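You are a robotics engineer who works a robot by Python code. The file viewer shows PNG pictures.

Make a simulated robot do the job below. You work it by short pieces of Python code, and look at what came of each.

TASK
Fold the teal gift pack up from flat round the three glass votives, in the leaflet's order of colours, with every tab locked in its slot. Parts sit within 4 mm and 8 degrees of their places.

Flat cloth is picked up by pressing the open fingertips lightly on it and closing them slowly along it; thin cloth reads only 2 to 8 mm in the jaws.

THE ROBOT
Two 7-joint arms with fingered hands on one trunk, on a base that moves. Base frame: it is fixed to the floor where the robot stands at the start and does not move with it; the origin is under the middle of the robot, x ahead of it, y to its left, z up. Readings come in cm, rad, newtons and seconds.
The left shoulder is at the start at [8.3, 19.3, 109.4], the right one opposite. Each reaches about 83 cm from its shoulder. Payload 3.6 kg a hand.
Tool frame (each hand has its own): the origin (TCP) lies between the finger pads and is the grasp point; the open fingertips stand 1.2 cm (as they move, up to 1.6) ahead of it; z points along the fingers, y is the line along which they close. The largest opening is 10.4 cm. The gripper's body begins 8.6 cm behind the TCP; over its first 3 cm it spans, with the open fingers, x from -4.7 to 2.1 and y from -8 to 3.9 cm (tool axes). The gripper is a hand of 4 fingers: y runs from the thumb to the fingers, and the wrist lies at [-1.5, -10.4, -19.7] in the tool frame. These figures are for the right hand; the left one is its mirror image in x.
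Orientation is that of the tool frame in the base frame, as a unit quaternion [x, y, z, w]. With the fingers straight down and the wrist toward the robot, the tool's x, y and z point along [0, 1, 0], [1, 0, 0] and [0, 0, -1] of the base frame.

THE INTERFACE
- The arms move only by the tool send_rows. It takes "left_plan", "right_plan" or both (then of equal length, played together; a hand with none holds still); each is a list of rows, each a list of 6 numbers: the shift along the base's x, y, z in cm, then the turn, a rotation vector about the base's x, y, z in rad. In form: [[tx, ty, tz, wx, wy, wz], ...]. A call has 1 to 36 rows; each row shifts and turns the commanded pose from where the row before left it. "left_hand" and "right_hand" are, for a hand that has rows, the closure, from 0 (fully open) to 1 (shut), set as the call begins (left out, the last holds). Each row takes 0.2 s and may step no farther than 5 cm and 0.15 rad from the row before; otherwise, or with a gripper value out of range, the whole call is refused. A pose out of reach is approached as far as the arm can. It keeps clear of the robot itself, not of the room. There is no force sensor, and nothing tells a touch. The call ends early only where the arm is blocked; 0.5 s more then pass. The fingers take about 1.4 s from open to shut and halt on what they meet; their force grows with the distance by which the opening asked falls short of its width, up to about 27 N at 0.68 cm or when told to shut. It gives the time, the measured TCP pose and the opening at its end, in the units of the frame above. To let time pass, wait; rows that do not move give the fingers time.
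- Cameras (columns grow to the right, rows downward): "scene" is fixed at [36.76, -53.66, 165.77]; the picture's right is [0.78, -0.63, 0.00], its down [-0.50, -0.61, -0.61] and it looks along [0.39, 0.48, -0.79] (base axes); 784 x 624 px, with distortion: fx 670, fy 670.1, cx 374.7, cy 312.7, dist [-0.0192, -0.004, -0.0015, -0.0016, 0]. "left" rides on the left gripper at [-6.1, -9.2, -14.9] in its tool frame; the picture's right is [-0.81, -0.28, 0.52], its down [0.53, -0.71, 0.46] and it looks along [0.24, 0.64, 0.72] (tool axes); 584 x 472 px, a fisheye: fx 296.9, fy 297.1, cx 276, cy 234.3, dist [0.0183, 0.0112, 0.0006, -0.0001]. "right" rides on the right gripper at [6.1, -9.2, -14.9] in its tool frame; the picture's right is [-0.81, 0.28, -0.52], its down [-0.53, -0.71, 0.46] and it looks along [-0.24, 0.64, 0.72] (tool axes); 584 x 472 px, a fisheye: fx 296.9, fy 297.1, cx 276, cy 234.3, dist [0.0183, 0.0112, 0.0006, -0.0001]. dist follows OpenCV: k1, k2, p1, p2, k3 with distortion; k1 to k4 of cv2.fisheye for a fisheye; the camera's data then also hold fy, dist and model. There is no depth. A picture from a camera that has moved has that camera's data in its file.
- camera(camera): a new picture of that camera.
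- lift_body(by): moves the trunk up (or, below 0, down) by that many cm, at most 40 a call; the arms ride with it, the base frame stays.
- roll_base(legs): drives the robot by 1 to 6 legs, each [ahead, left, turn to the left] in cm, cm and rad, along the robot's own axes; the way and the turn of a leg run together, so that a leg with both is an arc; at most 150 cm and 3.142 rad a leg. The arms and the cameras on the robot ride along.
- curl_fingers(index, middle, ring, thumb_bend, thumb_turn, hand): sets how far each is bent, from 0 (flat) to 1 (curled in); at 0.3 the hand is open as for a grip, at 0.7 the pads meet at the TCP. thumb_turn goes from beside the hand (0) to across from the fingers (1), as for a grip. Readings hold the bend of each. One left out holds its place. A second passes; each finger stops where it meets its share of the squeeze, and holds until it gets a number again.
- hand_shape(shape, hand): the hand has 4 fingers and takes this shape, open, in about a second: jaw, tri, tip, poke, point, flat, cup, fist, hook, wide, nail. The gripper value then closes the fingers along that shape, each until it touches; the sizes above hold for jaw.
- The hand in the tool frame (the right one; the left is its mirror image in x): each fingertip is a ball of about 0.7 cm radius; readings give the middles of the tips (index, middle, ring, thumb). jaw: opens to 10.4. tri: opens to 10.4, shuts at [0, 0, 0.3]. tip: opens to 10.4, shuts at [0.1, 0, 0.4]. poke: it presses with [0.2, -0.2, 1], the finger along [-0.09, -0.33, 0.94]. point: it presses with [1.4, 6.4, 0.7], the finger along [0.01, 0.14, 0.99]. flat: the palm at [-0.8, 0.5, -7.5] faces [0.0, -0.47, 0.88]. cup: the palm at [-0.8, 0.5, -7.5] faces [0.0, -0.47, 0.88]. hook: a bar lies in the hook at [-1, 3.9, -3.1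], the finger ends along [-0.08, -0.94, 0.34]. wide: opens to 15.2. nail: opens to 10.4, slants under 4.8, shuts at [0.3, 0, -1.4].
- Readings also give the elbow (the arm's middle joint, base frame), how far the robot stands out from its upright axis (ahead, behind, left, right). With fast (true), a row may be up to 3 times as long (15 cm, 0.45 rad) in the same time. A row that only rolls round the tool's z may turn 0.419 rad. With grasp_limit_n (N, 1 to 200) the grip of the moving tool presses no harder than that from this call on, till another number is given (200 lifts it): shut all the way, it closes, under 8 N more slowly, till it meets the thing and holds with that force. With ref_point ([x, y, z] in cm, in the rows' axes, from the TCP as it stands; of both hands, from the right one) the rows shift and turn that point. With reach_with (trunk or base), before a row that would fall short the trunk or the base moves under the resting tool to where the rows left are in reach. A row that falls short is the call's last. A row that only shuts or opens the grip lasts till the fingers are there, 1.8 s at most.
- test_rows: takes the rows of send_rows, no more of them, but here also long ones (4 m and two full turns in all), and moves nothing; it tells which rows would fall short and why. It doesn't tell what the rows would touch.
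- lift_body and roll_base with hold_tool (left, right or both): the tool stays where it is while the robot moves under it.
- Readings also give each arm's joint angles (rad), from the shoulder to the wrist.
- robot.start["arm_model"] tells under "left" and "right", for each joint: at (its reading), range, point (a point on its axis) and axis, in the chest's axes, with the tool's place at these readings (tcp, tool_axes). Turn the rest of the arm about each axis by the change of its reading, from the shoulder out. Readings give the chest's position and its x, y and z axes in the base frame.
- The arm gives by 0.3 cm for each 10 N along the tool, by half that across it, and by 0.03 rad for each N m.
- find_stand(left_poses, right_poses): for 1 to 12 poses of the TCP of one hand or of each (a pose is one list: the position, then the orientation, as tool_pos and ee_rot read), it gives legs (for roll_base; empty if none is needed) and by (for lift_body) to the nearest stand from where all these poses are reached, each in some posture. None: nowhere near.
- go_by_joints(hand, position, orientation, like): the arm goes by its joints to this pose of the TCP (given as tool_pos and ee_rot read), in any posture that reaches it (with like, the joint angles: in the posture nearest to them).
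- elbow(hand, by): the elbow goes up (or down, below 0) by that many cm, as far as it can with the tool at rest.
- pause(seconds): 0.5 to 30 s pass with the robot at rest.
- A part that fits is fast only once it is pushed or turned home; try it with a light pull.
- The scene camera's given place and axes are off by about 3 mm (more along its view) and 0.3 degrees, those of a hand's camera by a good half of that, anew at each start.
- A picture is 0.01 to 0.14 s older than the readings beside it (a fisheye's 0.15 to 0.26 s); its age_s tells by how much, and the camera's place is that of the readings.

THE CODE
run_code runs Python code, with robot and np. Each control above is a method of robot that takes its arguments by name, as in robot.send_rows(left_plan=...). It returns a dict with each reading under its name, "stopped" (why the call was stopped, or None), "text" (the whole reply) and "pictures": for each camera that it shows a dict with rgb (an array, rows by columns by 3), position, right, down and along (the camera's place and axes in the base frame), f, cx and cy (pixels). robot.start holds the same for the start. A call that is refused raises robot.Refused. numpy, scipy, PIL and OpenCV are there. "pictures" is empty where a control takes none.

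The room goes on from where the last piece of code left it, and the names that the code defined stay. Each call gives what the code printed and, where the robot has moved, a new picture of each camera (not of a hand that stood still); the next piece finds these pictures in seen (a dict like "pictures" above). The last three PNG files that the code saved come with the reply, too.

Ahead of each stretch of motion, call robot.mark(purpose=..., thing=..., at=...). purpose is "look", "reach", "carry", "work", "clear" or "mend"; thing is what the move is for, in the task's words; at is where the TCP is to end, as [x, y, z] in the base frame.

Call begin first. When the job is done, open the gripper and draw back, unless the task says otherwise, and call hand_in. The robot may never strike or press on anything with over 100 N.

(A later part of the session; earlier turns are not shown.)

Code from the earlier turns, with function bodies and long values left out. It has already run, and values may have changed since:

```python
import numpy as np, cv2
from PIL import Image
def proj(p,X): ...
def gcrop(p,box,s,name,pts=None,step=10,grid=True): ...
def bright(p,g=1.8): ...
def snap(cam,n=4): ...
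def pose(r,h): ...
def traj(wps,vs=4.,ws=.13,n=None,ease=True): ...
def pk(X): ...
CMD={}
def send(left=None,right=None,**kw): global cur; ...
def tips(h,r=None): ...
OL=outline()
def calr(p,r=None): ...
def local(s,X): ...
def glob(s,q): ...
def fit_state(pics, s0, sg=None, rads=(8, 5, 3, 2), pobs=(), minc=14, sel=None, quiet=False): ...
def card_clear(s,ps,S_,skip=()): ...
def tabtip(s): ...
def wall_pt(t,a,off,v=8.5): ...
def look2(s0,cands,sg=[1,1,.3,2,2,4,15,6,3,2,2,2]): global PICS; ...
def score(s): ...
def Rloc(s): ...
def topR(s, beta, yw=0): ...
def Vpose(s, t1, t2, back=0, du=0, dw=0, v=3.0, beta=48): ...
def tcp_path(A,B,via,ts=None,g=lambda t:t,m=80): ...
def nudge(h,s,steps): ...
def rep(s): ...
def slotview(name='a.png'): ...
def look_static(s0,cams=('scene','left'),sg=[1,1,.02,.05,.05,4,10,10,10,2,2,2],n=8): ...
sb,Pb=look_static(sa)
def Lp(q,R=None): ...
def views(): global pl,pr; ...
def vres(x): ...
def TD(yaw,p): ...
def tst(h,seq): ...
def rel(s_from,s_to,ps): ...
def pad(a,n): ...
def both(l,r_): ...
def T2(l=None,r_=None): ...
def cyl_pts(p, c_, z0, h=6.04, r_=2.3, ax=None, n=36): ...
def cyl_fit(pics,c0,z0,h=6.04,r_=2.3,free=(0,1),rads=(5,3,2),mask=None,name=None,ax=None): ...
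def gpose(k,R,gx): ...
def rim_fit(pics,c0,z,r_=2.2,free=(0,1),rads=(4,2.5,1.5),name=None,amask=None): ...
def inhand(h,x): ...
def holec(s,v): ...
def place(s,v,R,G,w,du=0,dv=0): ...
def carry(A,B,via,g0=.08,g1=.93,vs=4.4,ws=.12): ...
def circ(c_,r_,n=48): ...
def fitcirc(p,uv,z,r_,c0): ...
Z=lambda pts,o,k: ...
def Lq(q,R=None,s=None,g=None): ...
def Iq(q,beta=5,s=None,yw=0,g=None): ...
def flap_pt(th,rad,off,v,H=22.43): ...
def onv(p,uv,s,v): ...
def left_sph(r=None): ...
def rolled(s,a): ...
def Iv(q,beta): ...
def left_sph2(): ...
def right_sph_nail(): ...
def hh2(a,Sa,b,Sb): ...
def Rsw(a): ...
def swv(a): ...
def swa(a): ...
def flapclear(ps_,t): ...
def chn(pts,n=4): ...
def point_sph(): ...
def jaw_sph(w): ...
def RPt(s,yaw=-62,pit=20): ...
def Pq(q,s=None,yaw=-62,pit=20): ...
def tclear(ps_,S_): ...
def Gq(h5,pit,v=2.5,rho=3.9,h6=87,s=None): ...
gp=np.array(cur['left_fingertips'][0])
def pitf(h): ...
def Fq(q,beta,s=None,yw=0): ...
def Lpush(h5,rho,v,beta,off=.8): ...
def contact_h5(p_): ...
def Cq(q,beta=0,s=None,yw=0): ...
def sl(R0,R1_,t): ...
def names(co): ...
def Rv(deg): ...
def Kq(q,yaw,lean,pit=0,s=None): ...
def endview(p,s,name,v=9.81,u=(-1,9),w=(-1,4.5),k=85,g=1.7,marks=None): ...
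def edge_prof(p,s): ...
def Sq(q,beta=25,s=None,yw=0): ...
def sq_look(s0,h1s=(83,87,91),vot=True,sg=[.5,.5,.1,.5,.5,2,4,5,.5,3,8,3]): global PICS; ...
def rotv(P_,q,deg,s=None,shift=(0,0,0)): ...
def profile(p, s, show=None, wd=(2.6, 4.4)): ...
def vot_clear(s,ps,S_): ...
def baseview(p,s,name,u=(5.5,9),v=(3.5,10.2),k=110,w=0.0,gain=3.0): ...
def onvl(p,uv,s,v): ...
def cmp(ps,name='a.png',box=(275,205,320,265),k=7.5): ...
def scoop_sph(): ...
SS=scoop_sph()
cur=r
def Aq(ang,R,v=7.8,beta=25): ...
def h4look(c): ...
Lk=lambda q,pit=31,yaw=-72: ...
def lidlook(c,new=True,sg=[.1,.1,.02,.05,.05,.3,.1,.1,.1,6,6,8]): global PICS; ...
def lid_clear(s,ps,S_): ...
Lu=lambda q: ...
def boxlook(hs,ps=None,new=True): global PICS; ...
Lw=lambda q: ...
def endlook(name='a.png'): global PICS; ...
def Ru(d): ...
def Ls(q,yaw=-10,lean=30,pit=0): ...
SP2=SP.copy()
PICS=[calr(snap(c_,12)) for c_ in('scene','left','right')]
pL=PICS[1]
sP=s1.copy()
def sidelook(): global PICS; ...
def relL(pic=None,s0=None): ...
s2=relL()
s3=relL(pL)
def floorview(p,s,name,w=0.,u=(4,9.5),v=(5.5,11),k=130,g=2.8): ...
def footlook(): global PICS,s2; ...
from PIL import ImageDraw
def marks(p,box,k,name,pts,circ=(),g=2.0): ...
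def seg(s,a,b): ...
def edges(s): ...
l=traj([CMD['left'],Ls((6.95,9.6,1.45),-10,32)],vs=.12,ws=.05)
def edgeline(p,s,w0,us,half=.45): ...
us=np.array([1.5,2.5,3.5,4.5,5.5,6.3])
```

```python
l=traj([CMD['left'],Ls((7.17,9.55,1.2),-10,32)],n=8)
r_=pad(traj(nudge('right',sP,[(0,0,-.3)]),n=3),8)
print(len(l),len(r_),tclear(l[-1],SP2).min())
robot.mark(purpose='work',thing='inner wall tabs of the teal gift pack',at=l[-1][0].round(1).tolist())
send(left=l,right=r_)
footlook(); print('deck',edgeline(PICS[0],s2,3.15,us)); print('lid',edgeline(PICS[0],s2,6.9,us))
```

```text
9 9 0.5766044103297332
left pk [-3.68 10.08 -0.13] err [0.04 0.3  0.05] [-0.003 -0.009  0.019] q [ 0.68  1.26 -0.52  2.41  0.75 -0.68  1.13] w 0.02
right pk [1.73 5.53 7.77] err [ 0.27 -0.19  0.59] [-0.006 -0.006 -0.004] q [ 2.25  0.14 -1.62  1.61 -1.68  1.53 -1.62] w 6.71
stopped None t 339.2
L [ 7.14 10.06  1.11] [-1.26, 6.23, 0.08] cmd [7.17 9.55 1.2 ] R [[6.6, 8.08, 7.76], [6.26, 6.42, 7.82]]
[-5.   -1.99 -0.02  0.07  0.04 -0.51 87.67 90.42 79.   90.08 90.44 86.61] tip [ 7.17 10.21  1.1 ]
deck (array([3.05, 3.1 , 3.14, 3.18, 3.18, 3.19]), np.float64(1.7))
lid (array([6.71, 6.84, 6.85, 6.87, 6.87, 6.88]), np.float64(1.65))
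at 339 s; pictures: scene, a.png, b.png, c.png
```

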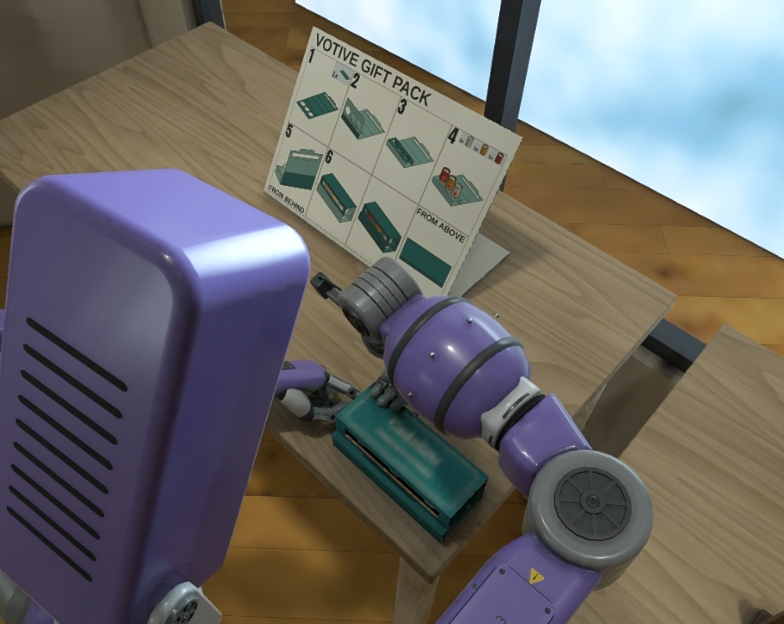

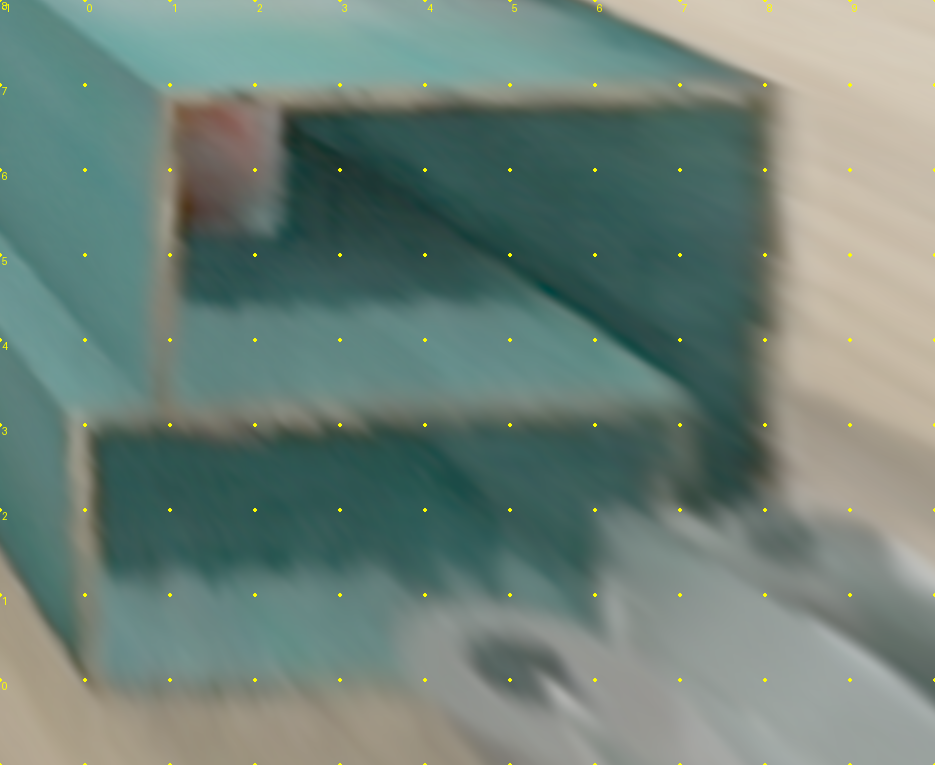

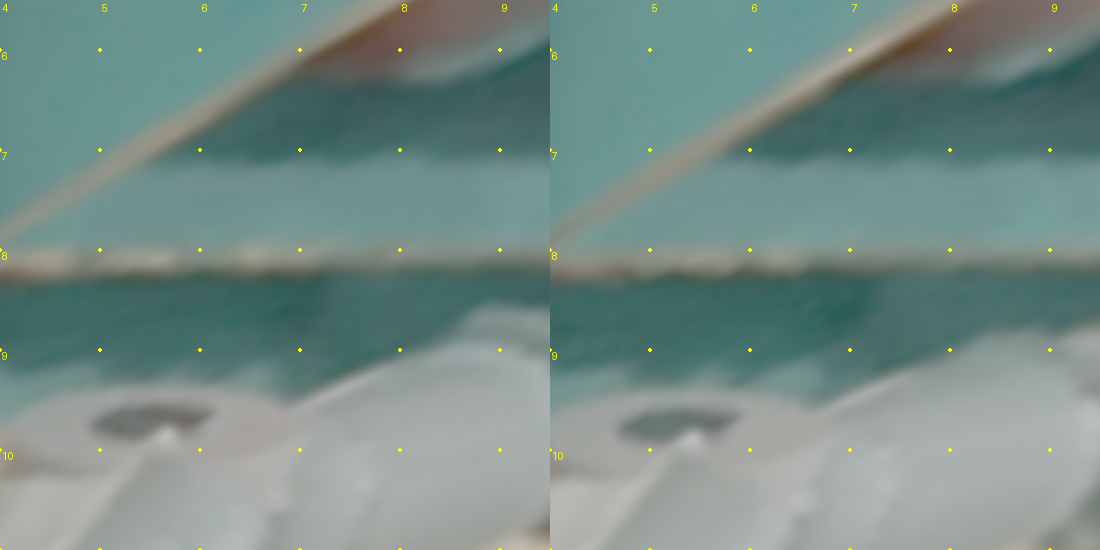

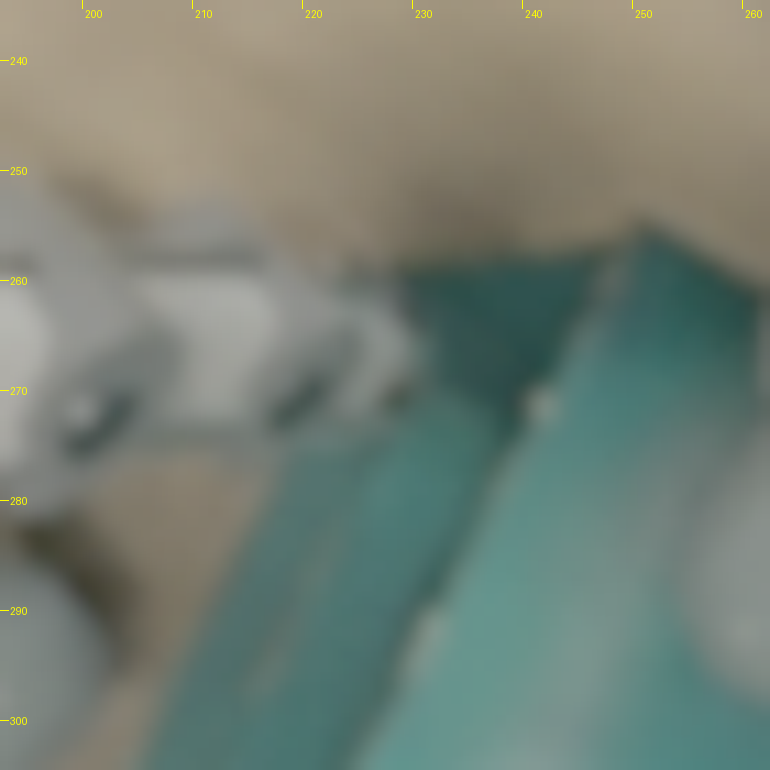

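```python
sP[:3]=[-4.98,-1.95,-.02]; sP[5]=-.4
l=traj([CMD['left'],Ls((7.45,10.15,1.2),-10,32),Ls((7.5,11.2,2.3),-10,32)],vs=.5,ws=.05)
print(len(l),min(tclear(p_,SP2).min() for p_ in l))
robot.mark(purpose='clear',thing='inner wall of the teal gift pack',at=l[-1][0].round(1).tolist())
send(left=l)
footlook(); print('deck',edgeline(PICS[0],s2,3.15,us)); print('lid',edgeline(PICS[0],s2,6.9,us))
```

```text
8 0.5728802191355526
left pk [-3.48 11.23  0.92] err [-0.08 -0.11  0.01] [ 0.003  0.    -0.   ] q [ 0.71  1.34 -0.52  2.4   0.87 -0.62  1.07] w 9.57
right pk [1.73 5.54 7.76] err [ 0.28 -0.18  0.58] [-0.005 -0.006 -0.001] q [ 2.25  0.13 -1.62  1.61 -1.68  1.53 -1.62] w 6.71
stopped None t 340.9
L [ 7.28 11.12  2.26] [-1.39, 6.21, -0.03] cmd [ 7.5 11.2  2.3] R [[6.63, 8.19, 7.75], [6.3, 6.53, 7.81]]
[-4.98 -2.03  0.14  0.05 -0.04 -0.46 87.46 90.34 79.   90.16 90.32 86.74] tip [ 7.27 11.2   2.08]
deck (array([3.01, 3.1 , 3.16, 3.16, 3.2 , 3.25]), np.float64(2.49))
lid (array([6.77, 6.82, 6.86, 6.87, 6.89, 6.89]), np.float64(1.45))
at 341 s; pictures: scene, left, a.png, b.png, c.png
```

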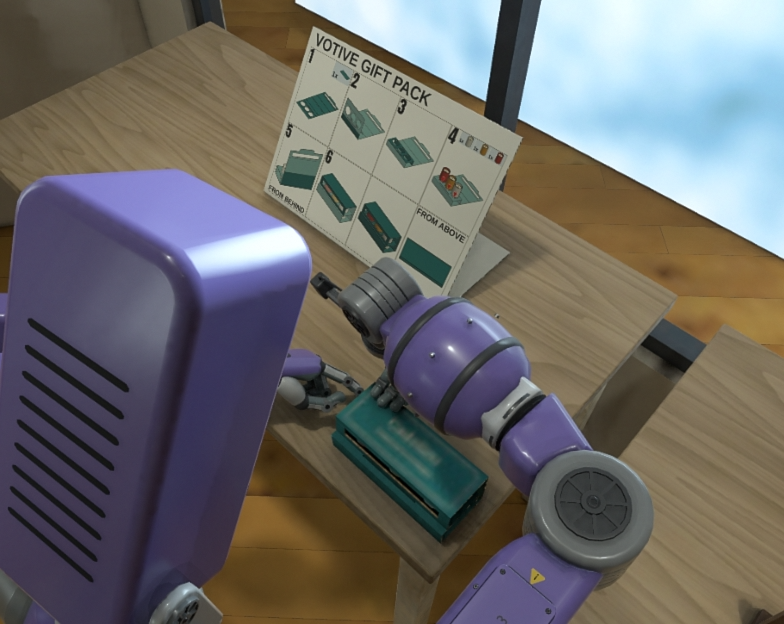

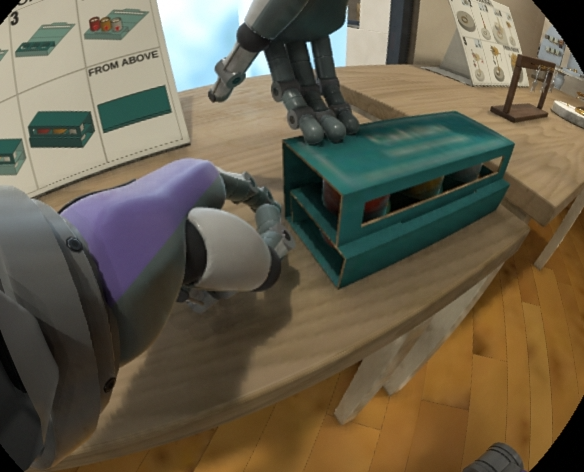

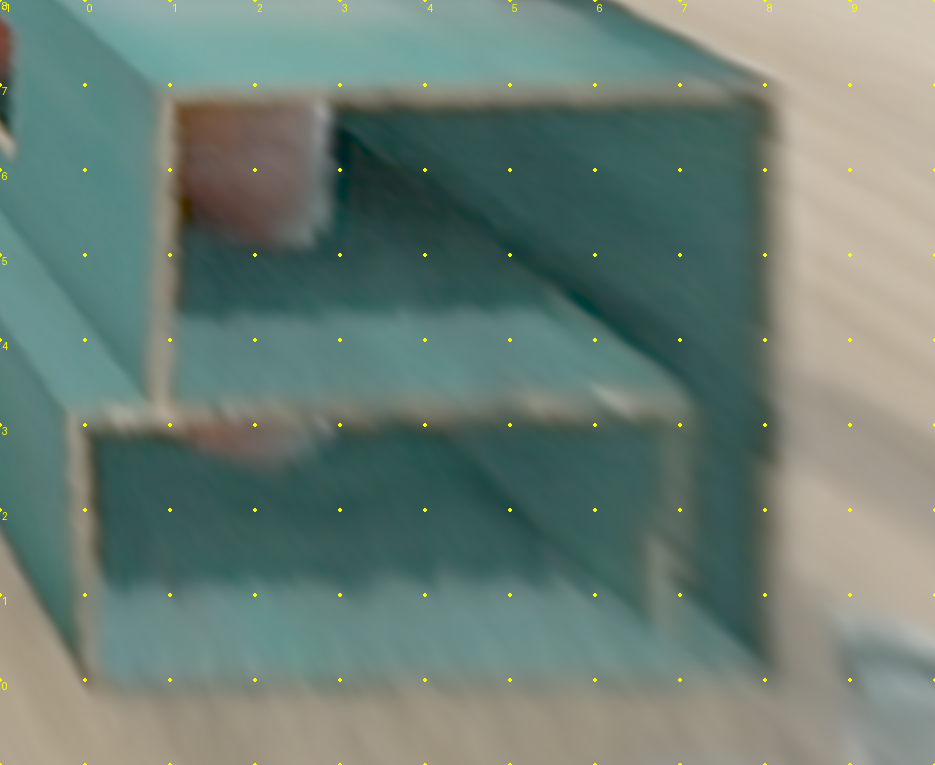

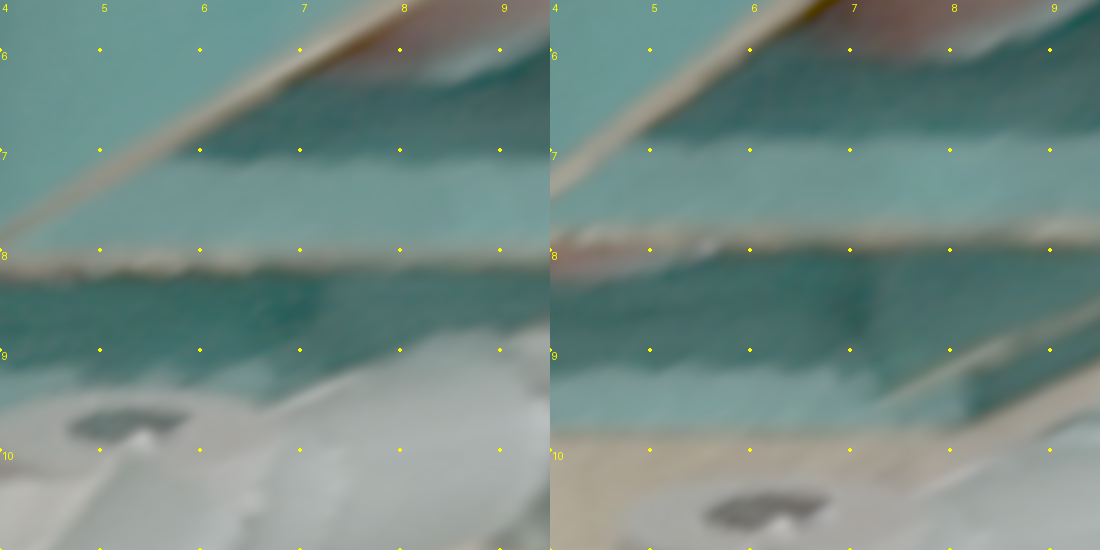

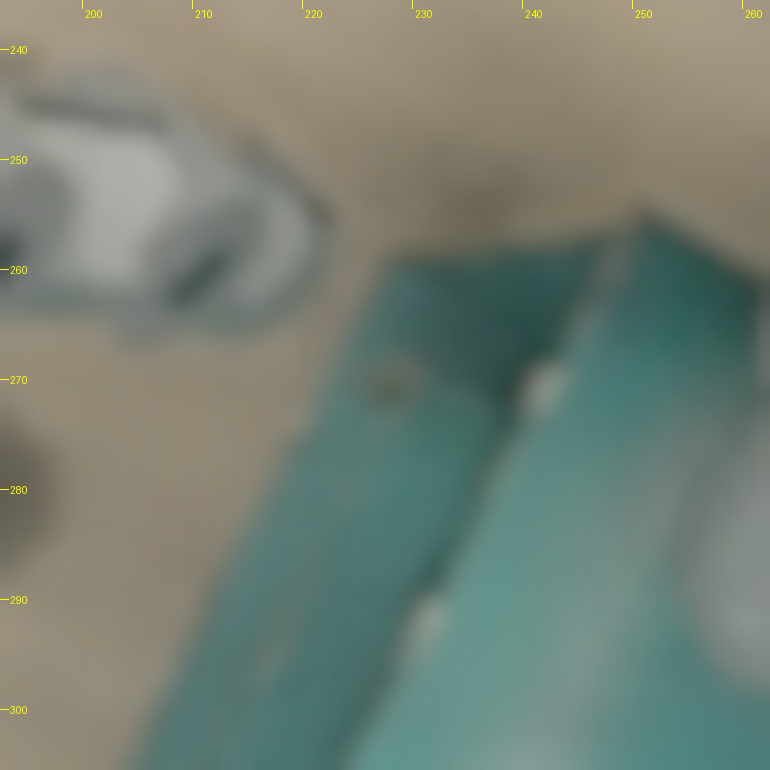

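```python
sP[:3]=[-4.98,-1.98,.03]; sP[5]=-.45; sP[6:]=[87.5,90.5,92,90.1,90.3,86.8]
l=traj([CMD['left'],Lk((6.3,11.6,4.3)),Lk((6.2,10.2,4.45)),Lk((6.2,9.2,4.3))],vs=1.5,ws=.12)
print(len(l)); T2(l)
for ps in l:
    print(card_clear(sP,ps,SP2),round(tclear(ps,SP2).min(),1),hh2(ps,SP2,pose(cur,'right'),SS),local(sP,ps[0]+ps[1]@gp).round(2))
```

```text
14
every row is in reach
(0.7, 56) 1.7 (3.7, 51, 18) [ 7.31 11.25  2.16]
(1.0, 56) 1.8 (3.9, 52, 18) [ 7.58 11.61  2.38]
(1.4, 56) 1.9 (4.1, 52, 18) [ 7.92 12.03  2.74]
(1.6, 56) 2.0 (4.1, 52, 18) [ 8.12 12.28  3.06]
(1.7, 56) 2.1 (4.1, 52, 18) [ 8.18 12.38  3.35]
(1.7, 56) 2.3 (4.0, 54, 18) [ 8.13 12.37  3.61]
(1.6, 56) 2.4 (3.7, 54, 18) [ 7.96 12.27  3.82]
(1.5, 56) 2.6 (3.5, 54, 18) [ 7.7  12.12  4.  ]
(1.4, 56) 2.6 (3.2, 55, 18) [ 7.36 11.95  4.14]
(1.3, 56) 2.4 (3.0, 55, 18) [ 6.95 11.78  4.23]
(1.2, 56) 2.3 (3.0, 55, 18) [ 6.48 11.64  4.29]
(0.6, 56) 2.4 (2.2, 54, 18) [ 6.24 10.68  4.42]
(0.3, 52) 2.4 (1.4, 52, 18) [6.19 9.69 4.4 ]
(-0.0, 51) 2.3 (1.1, 52, 18) [6.2 9.2 4.3]
at 341 s; pictures: scene
```

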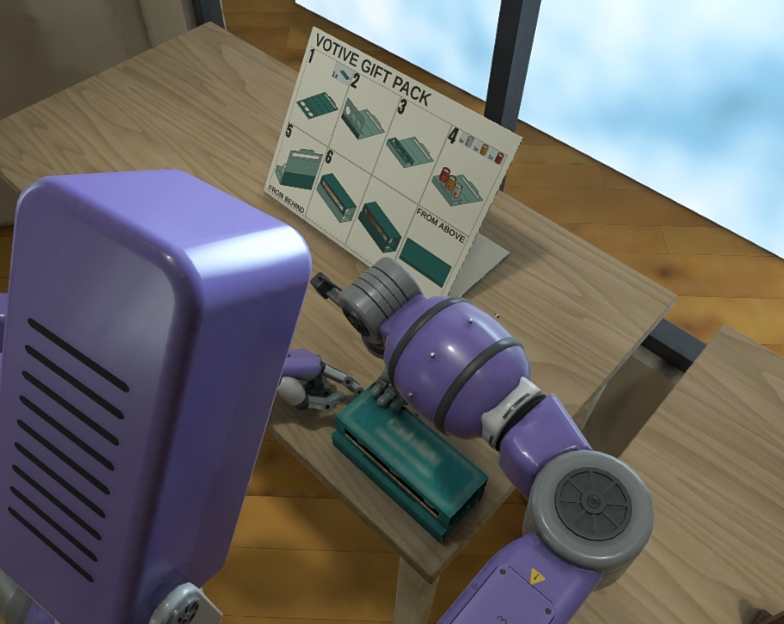

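```python
l=traj([CMD['left'],Lk((6.3,11.5,4.25)),Lk((6.2,10.2,4.3)),Lk((6.2,9.35,4.15))],vs=1.5,ws=.12)
print([card_clear(sP,ps,SP2) for ps in l[-4:]],vot_clear(sP,l[-1],SP2))
robot.mark(purpose='reach',thing='deck of the teal gift pack',at=l[-1][0].round(1).tolist())
send(left=l)
print(local(sP,tips('left'))[0].round(2))
l=traj([CMD['left'],Lk((6.2,9.25,3.05))],n=6)
robot.mark(purpose='work',thing='inner wall tabs of the teal gift pack',at=l[-1][0].round(1).tolist())
send(left=l)
PICS=[calr(snap(c_,8)) for c_ in('left','right')]
print(local(sP,tips('left'))[0].round(2),cur['left_fingertips'][0])
s2=relL(PICS[0],sP); endview(PICS[0],s2,'a.png',u=(-1,10),w=(-1,8),k=85,g=2.0)
print('deck',edgeline(PICS[0],s2,3.15,us[:4])); print('lid',edgeline(PICS[0],s2,6.9,us[:4]))
```

```text
[(1.1, 56), (0.6, 56), (0.2, 56), (0.1, 56)] 0.7
left pk [ 0.89 12.75  0.92] err [-0.14 -0.04 -0.1 ] [0.002 0.001 0.004] q [ 0.85  1.11 -0.46  1.91  2.13 -0.84 -1.18] w 9.57
right pk [1.72 5.55 7.72] err [ 0.27 -0.17  0.54] [-0.005 -0.006 -0.001] q [ 2.25  0.13 -1.61  1.61 -1.68  1.53 -1.62] w 6.74
stopped None t 344.0
[6.09 9.29 4.1 ]
left pk [ 0.86 12.9   0.44] err [-0.16  0.21  0.52] [-0.018 -0.006  0.002] q [ 0.83  1.09 -0.45  1.89  2.15 -0.84 -1.22] w 0.02
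right pk [1.7  5.54 7.72] err [ 0.24 -0.19  0.54] [-0.003 -0.009 -0.003] q [ 2.25  0.13 -1.62  1.61 -1.68  1.53 -1.62] w 6.73
stopped None t 345.6
[6.06 9.23 4.05] [-1.46, 6.61, -0.15]
[-4.97 -1.89  0.17 -0.09 -0.28 -0.35 87.13 91.39 92.   90.27 90.32 86.11] tip [6.09 9.12 3.9 ]
deck (array([3.11, 3.13, 3.11, 3.2 ]), np.float64(1.43))
lid (array([6.79, 6.85, 6.84, 6.85]), np.float64(0.9))
at 346 s; pictures: scene, left, a.png
```

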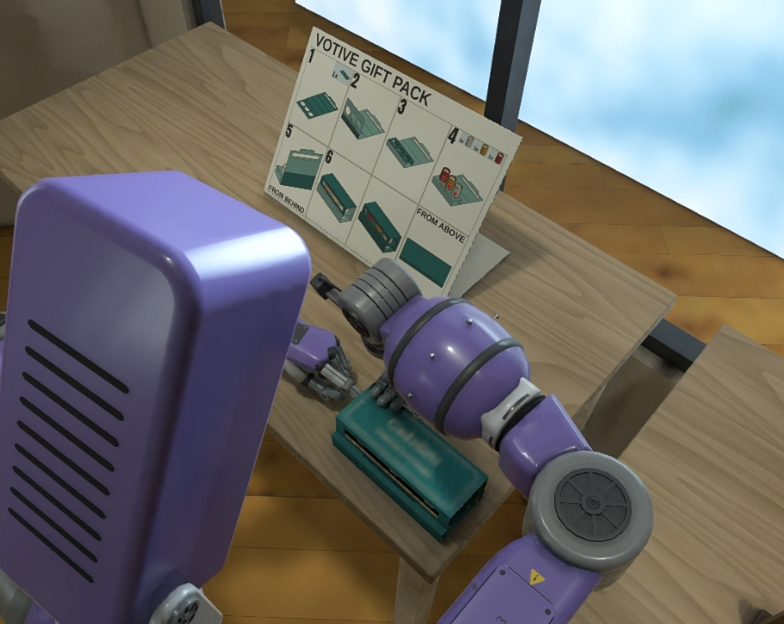

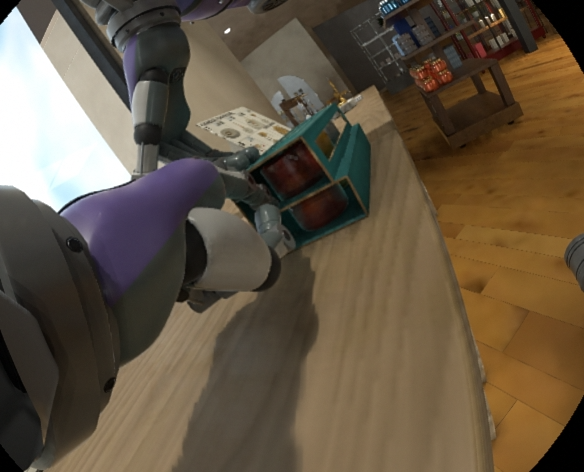

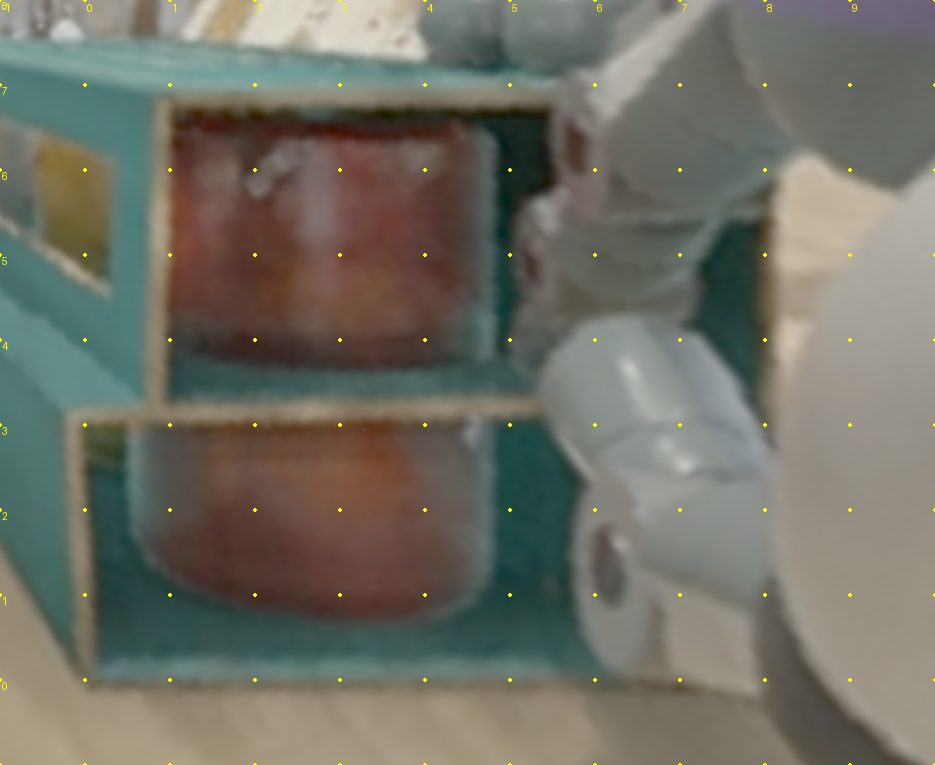

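```python
def lidtest():
    global PICS,s2
    PICS=[calr(snap(c_,8)) for c_ in('left','right')]
    print('L',local(sP,tips('left'))[0].round(2),'R',local(sP,tips('right'))[:3].round(2).tolist(),cur['right_fingertips'][:2])
    s2=fit_state([PICS[0]],s2.copy(),sg=[.5,.5,.3,.3,.3,1,2,2,.5,3,3,3],rads=(5,3,2,2),quiet=True); print(s2.round(2))
    endview(PICS[0],s2,'a.png',u=(-1,10),w=(-1,9),k=80,g=2.0)
    print('deck',edgeline(PICS[0],s2,3.15,us[:4])); print('lid',edgeline(PICS[0],s2,6.9,us[:4]))
print(local(sP,tips('right'))[:3].round(2).tolist(),cur['right_fingertips'][:2])
r_=traj(nudge('right',sP,[(.08,0,.8)]),n=5)
robot.mark(purpose='clear',thing='lid of the teal gift pack',at=r_[-1][0].round(1).tolist())
send(right=r_); lidtest()
```

```text
[[6.36, 8.17, 7.8], [6.36, 6.64, 7.81], [6.84, 4.94, 7.88]] [[0.59, -0.3, 0.01], [-0.94, -0.25, -0.01]]
left pk [ 0.81 12.68  0.32] err [-0.21 -0.01  0.4 ] [-0.02  -0.008  0.003] q [ 0.82  1.09 -0.44  1.89  2.15 -0.84 -1.22] w 0.02
right pk [1.63 5.51 7.99] err [ 0.1  -0.21  0.01] [-0.001 -0.001 -0.002] q [ 2.26  0.14 -1.61  1.61 -1.67  1.53 -1.62] w 6.61
stopped None t 347.1
L [5.98 9.21 3.7 ] R [[6.62, 8.13, 7.83], [6.33, 6.57, 7.87], [7.03, 4.8, 7.85]] [[0.59, 0.1, 0.1], [-0.98, -0.13, 0.16]]
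[-5.04 -1.83  0.09  0.06 -0.37 -0.31 86.96 92.01 92.   89.79 90.57 85.74]
deck (array([3.1 , 3.1 , 3.09, 3.17]), np.float64(1.19))
lid (array([6.82, 6.84, 6.82, 6.82]), np.float64(-0.13))
at 347 s; pictures: scene, a.png
```

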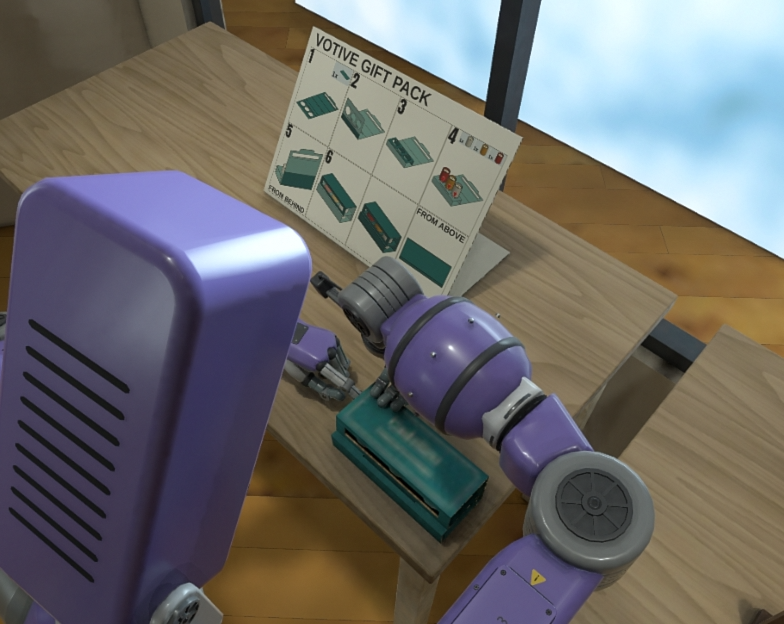

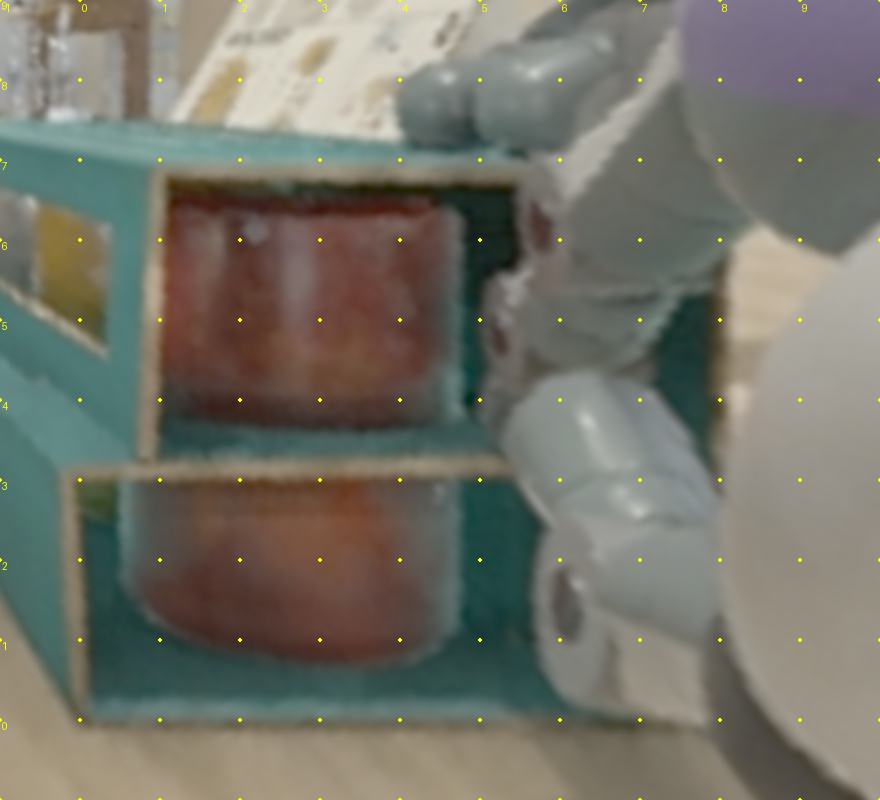

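```python
r_=traj(nudge('right',sP,[(.15,0,.5)]),n=4)
robot.mark(purpose='clear',thing='lid of the teal gift pack',at=r_[-1][0].round(1).tolist())
send(right=r_); lidtest()
```

```text
left pk [ 0.83 12.64  0.37] err [-0.19 -0.06  0.45] [-0.022 -0.008  0.005] q [ 0.82  1.09 -0.44  1.89  2.15 -0.84 -1.22] w 0.02
right pk [1.79 5.56 8.48] err [ 0.11 -0.17 -0.  ] [-0.003 -0.003 -0.001] q [ 2.26  0.14 -1.6   1.6  -1.66  1.54 -1.63] w 6.58
stopped None t 348.3
L [6.07 9.19 3.71] R [[6.78, 8.18, 8.32], [6.6, 6.56, 8.1], [7.39, 4.89, 8.15]] [[0.59, 0.1, 0.1], [-1.03, 0.08, 0.35]]
[-5.02 -1.79  0.09  0.09 -0.44 -0.27 86.74 92.37 92.   89.83 90.45 85.93]
deck (array([3.09, 3.09, 3.06, 3.16]), np.float64(1.13))
lid (array([6.83, 6.84, 6.81, 6.78]), np.float64(-1.06))
at 348 s; pictures: scene, right, a.png
```

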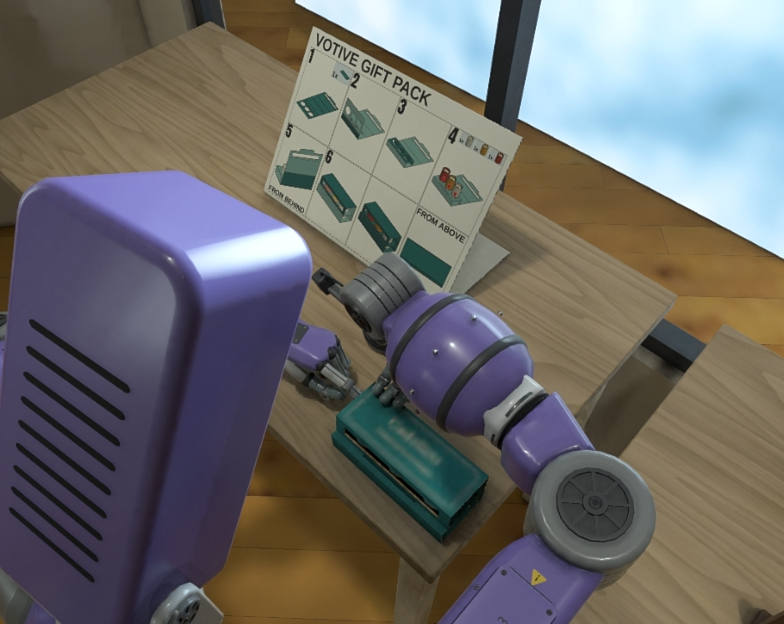

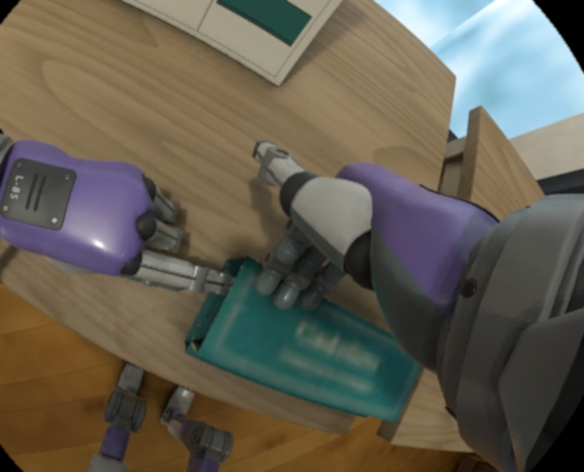

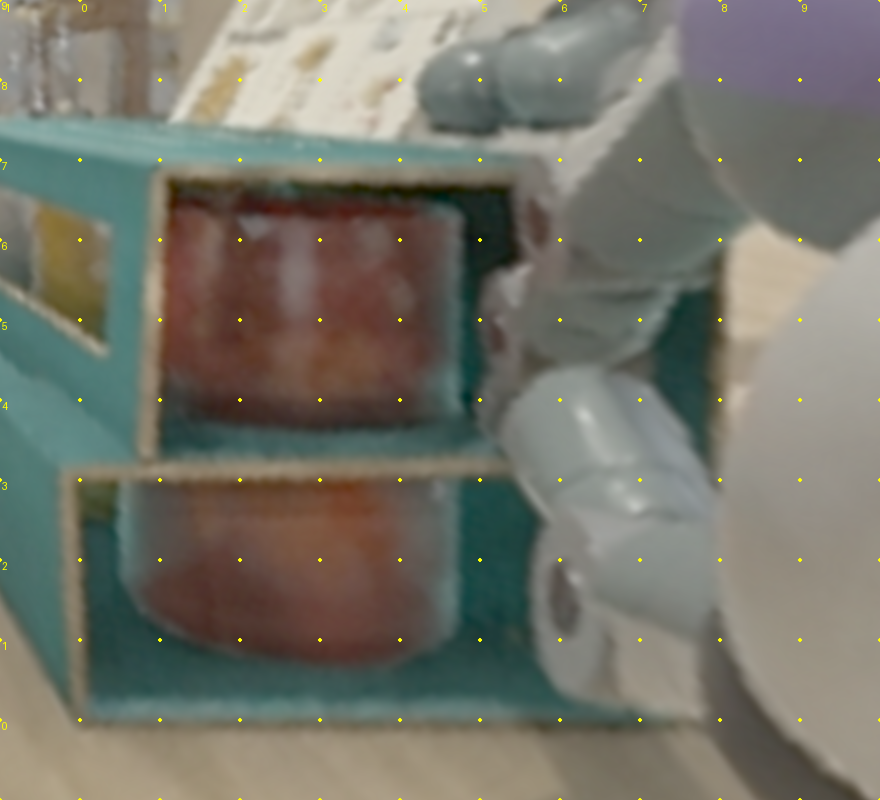

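```python
l=traj([CMD['left'],Lk((6.25,9.35,3.95)),Lk((6.25,10.1,4.25)),Lk((6.25,11.8,4.4))],vs=.5,ws=.1)
print(len(l),[card_clear(sP,ps,SP2) for ps in l]); T2(l)
robot.mark(purpose='clear',thing='deck of the teal gift pack',at=l[-1][0].round(1).tolist())
send(left=l); lidtest()
```

```text
10 [(-0.6, 56), (-0.7, 56), (-0.3, 56), (0.1, 56), (0.2, 56), (0.4, 56), (0.7, 56), (1.0, 56), (1.3, 56), (1.4, 56)]
every row is in reach
left pk [ 1.07 15.25  1.3 ] err [-0.02  0.    0.03] [-0.     0.001  0.004] q [ 0.8   1.14 -0.39  1.86  2.2  -0.9  -1.25] w 9.61
right pk [1.84 5.57 8.45] err [ 0.16 -0.16 -0.03] [-0.     0.    -0.002] q [ 2.26  0.14 -1.6   1.6  -1.66  1.54 -1.63] w 6.58
stopped None t 350.5
L [ 6.31 11.73  4.52] R [[6.83, 8.19, 8.29], [6.65, 6.58, 8.07], [7.44, 4.91, 8.12]] [[0.59, 0.1, 0.1], [-1.03, 0.08, 0.35]]
[-4.77 -2.05  0.08 -0.01 -0.34 -0.32 85.6  92.58 92.09 89.52 90.21 85.2 ]
deck (array([3.13, 3.12, 3.16, 3.21]), np.float64(1.53))
lid (array([6.9 , 6.92, 7.  , 6.98]), np.float64(1.85))
at 351 s; pictures: scene, left, a.png
```

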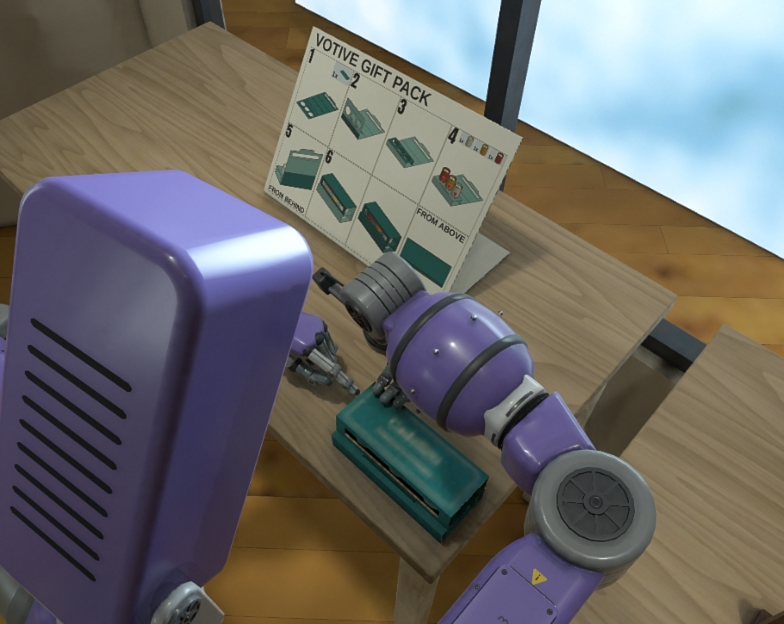

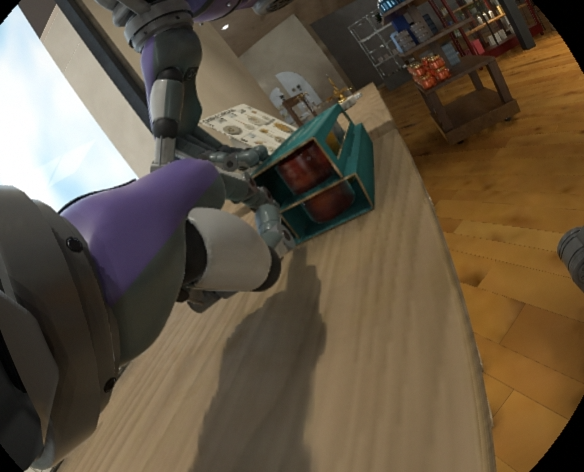

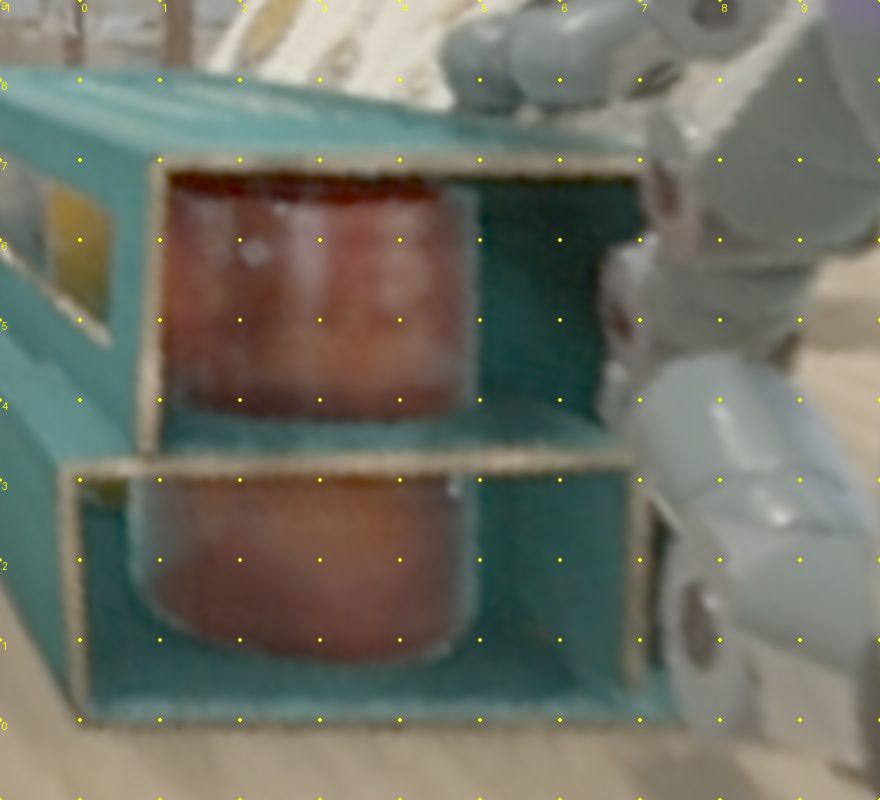

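```python
PICS=[calr(snap(c_,16)) for c_ in('scene','left','right')]
pF=PICS[1]
s2=fit_state([pF],s2.copy(),sg=[.5,.5,.3,.3,.3,1,2,2,.5,3,3,3],rads=(3,2,2),quiet=True); print(s2.round(2), local(s2,pF['position']).round(1))
endview(pF,s2,'a.png',u=(3.5,8.5),w=(-.7,3.8),k=190,g=3.0)
uv=proj(pF,glob(s2,np.array([[4,9.8,3.]])))[0]; print(uv)
gcrop(bright(pF,2.6),(int(uv[0])-60,int(uv[1])-60,int(uv[0])+60,int(uv[1])+55),8,'b.png',step=20)
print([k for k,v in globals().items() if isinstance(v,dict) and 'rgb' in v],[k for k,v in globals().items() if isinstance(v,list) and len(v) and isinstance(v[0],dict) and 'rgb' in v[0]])
```

```text
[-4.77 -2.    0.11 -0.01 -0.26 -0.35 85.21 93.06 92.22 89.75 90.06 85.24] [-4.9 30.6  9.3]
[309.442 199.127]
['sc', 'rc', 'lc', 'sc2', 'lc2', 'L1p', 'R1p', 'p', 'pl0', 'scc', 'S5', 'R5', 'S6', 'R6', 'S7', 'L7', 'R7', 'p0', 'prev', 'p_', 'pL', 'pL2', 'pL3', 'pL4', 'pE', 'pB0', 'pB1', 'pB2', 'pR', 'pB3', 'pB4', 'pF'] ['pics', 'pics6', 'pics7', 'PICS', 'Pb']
at 351 s; pictures: a.png, b.png
```

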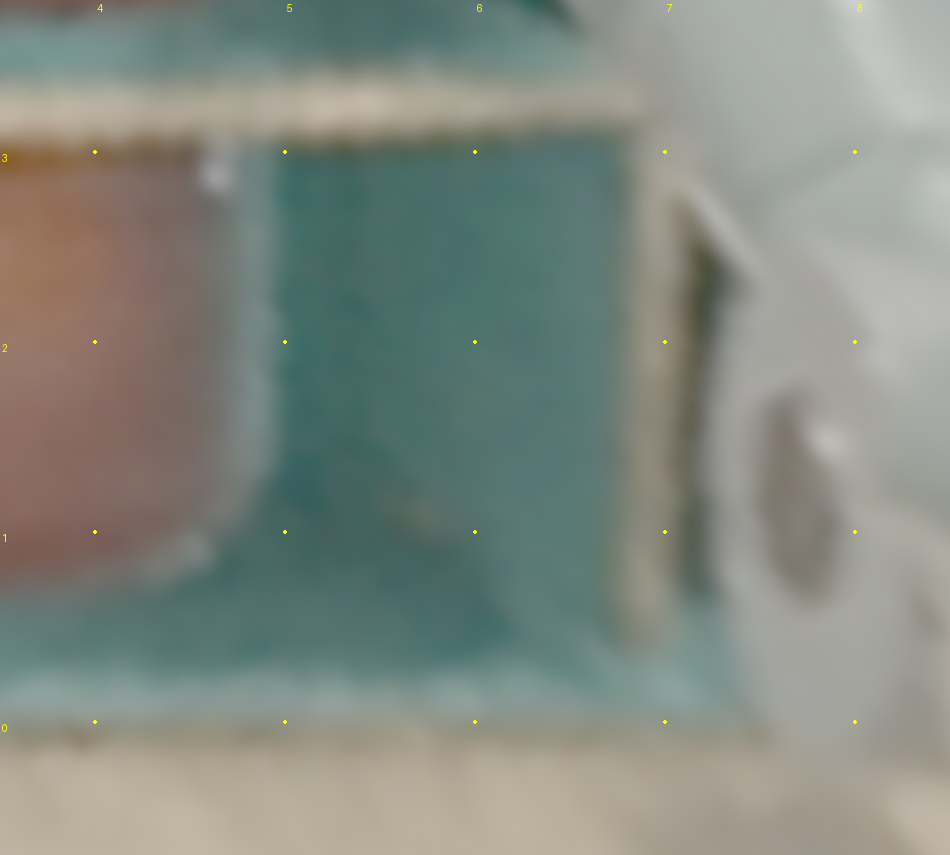

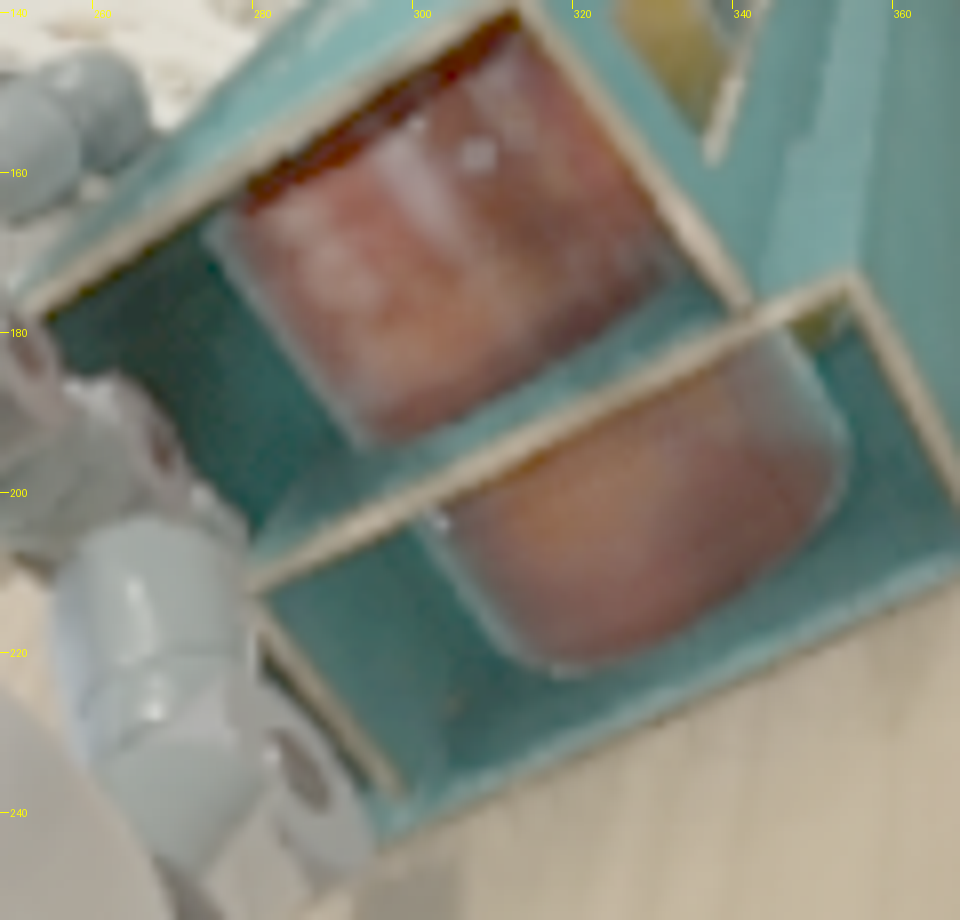

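```python
names=['pL2','pL3','pL4','pE','pB0','pB1','pB2','pB3','pB4','prev','p0','p']
ims=[(n,globals()[n]) for n in names]+[('Pb%d'%i,q) for i,q in enumerate(Pb)]
I=Image.new('RGB',(5*292,4*236)); d=ImageDraw.Draw(I)
for i,(n,q) in enumerate(ims[:20]):
    I.paste(Image.fromarray(bright(q,1.5)['rgb']).resize((292,236)),((i%5)*292,(i//5)*236)); d.text(((i%5)*292+4,(i//5)*236+4),n,fill='red')
I.save('a.png')
```

```text
at 351 s; pictures: a.png
```

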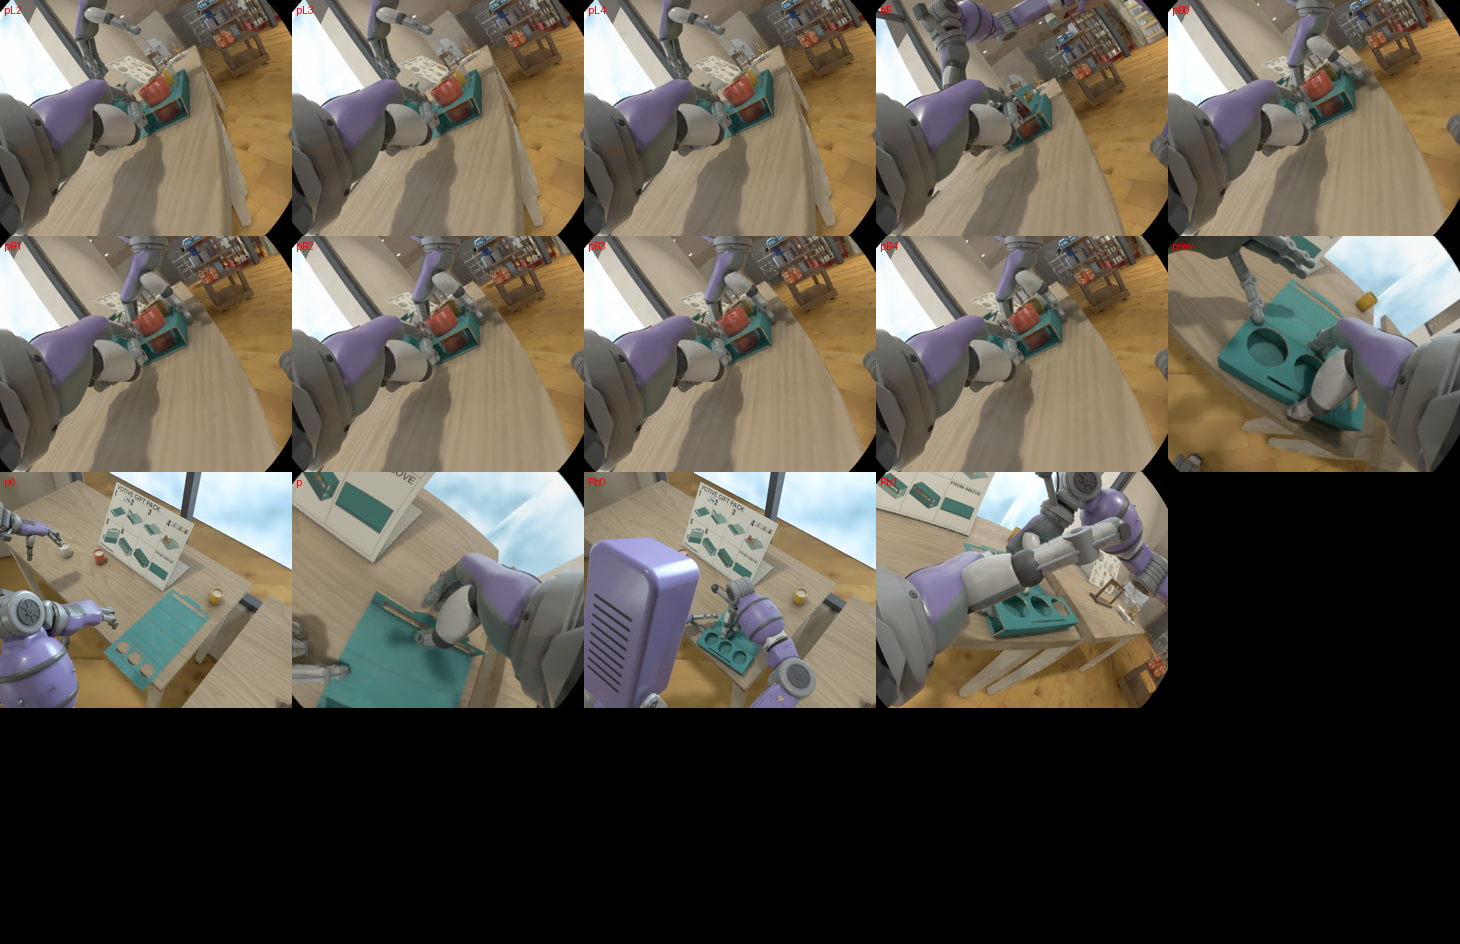

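```python
I=Image.new('RGB',(3*520,2*520)); d=ImageDraw.Draw(I)
for i,n in enumerate(['pB1','pB2','pB3','pB4','pL4','pE']):
    q=globals()[n]; I.paste(Image.fromarray(bright(q,1.9)['rgb']).crop((260,130,390,260)).resize((520,520),Image.BICUBIC),((i%3)*520,(i//3)*520)); d.text(((i%3)*520+4,(i//3)*520+4),n,fill='red')
    print(n,pk(q['position']).round(1))
I.save('a.png')
```

```text
pB1 [-7.5 26.7  8.7]
pB2 [-7.5 26.7  8.7]
pB3 [-7.5 26.8  8.7]
pB4 [-7.5 27.   8. ]
pL4 [-11.2  26.    8.8]
pE [-9.3 28.8  7.1]
at 351 s; pictures: a.png
```

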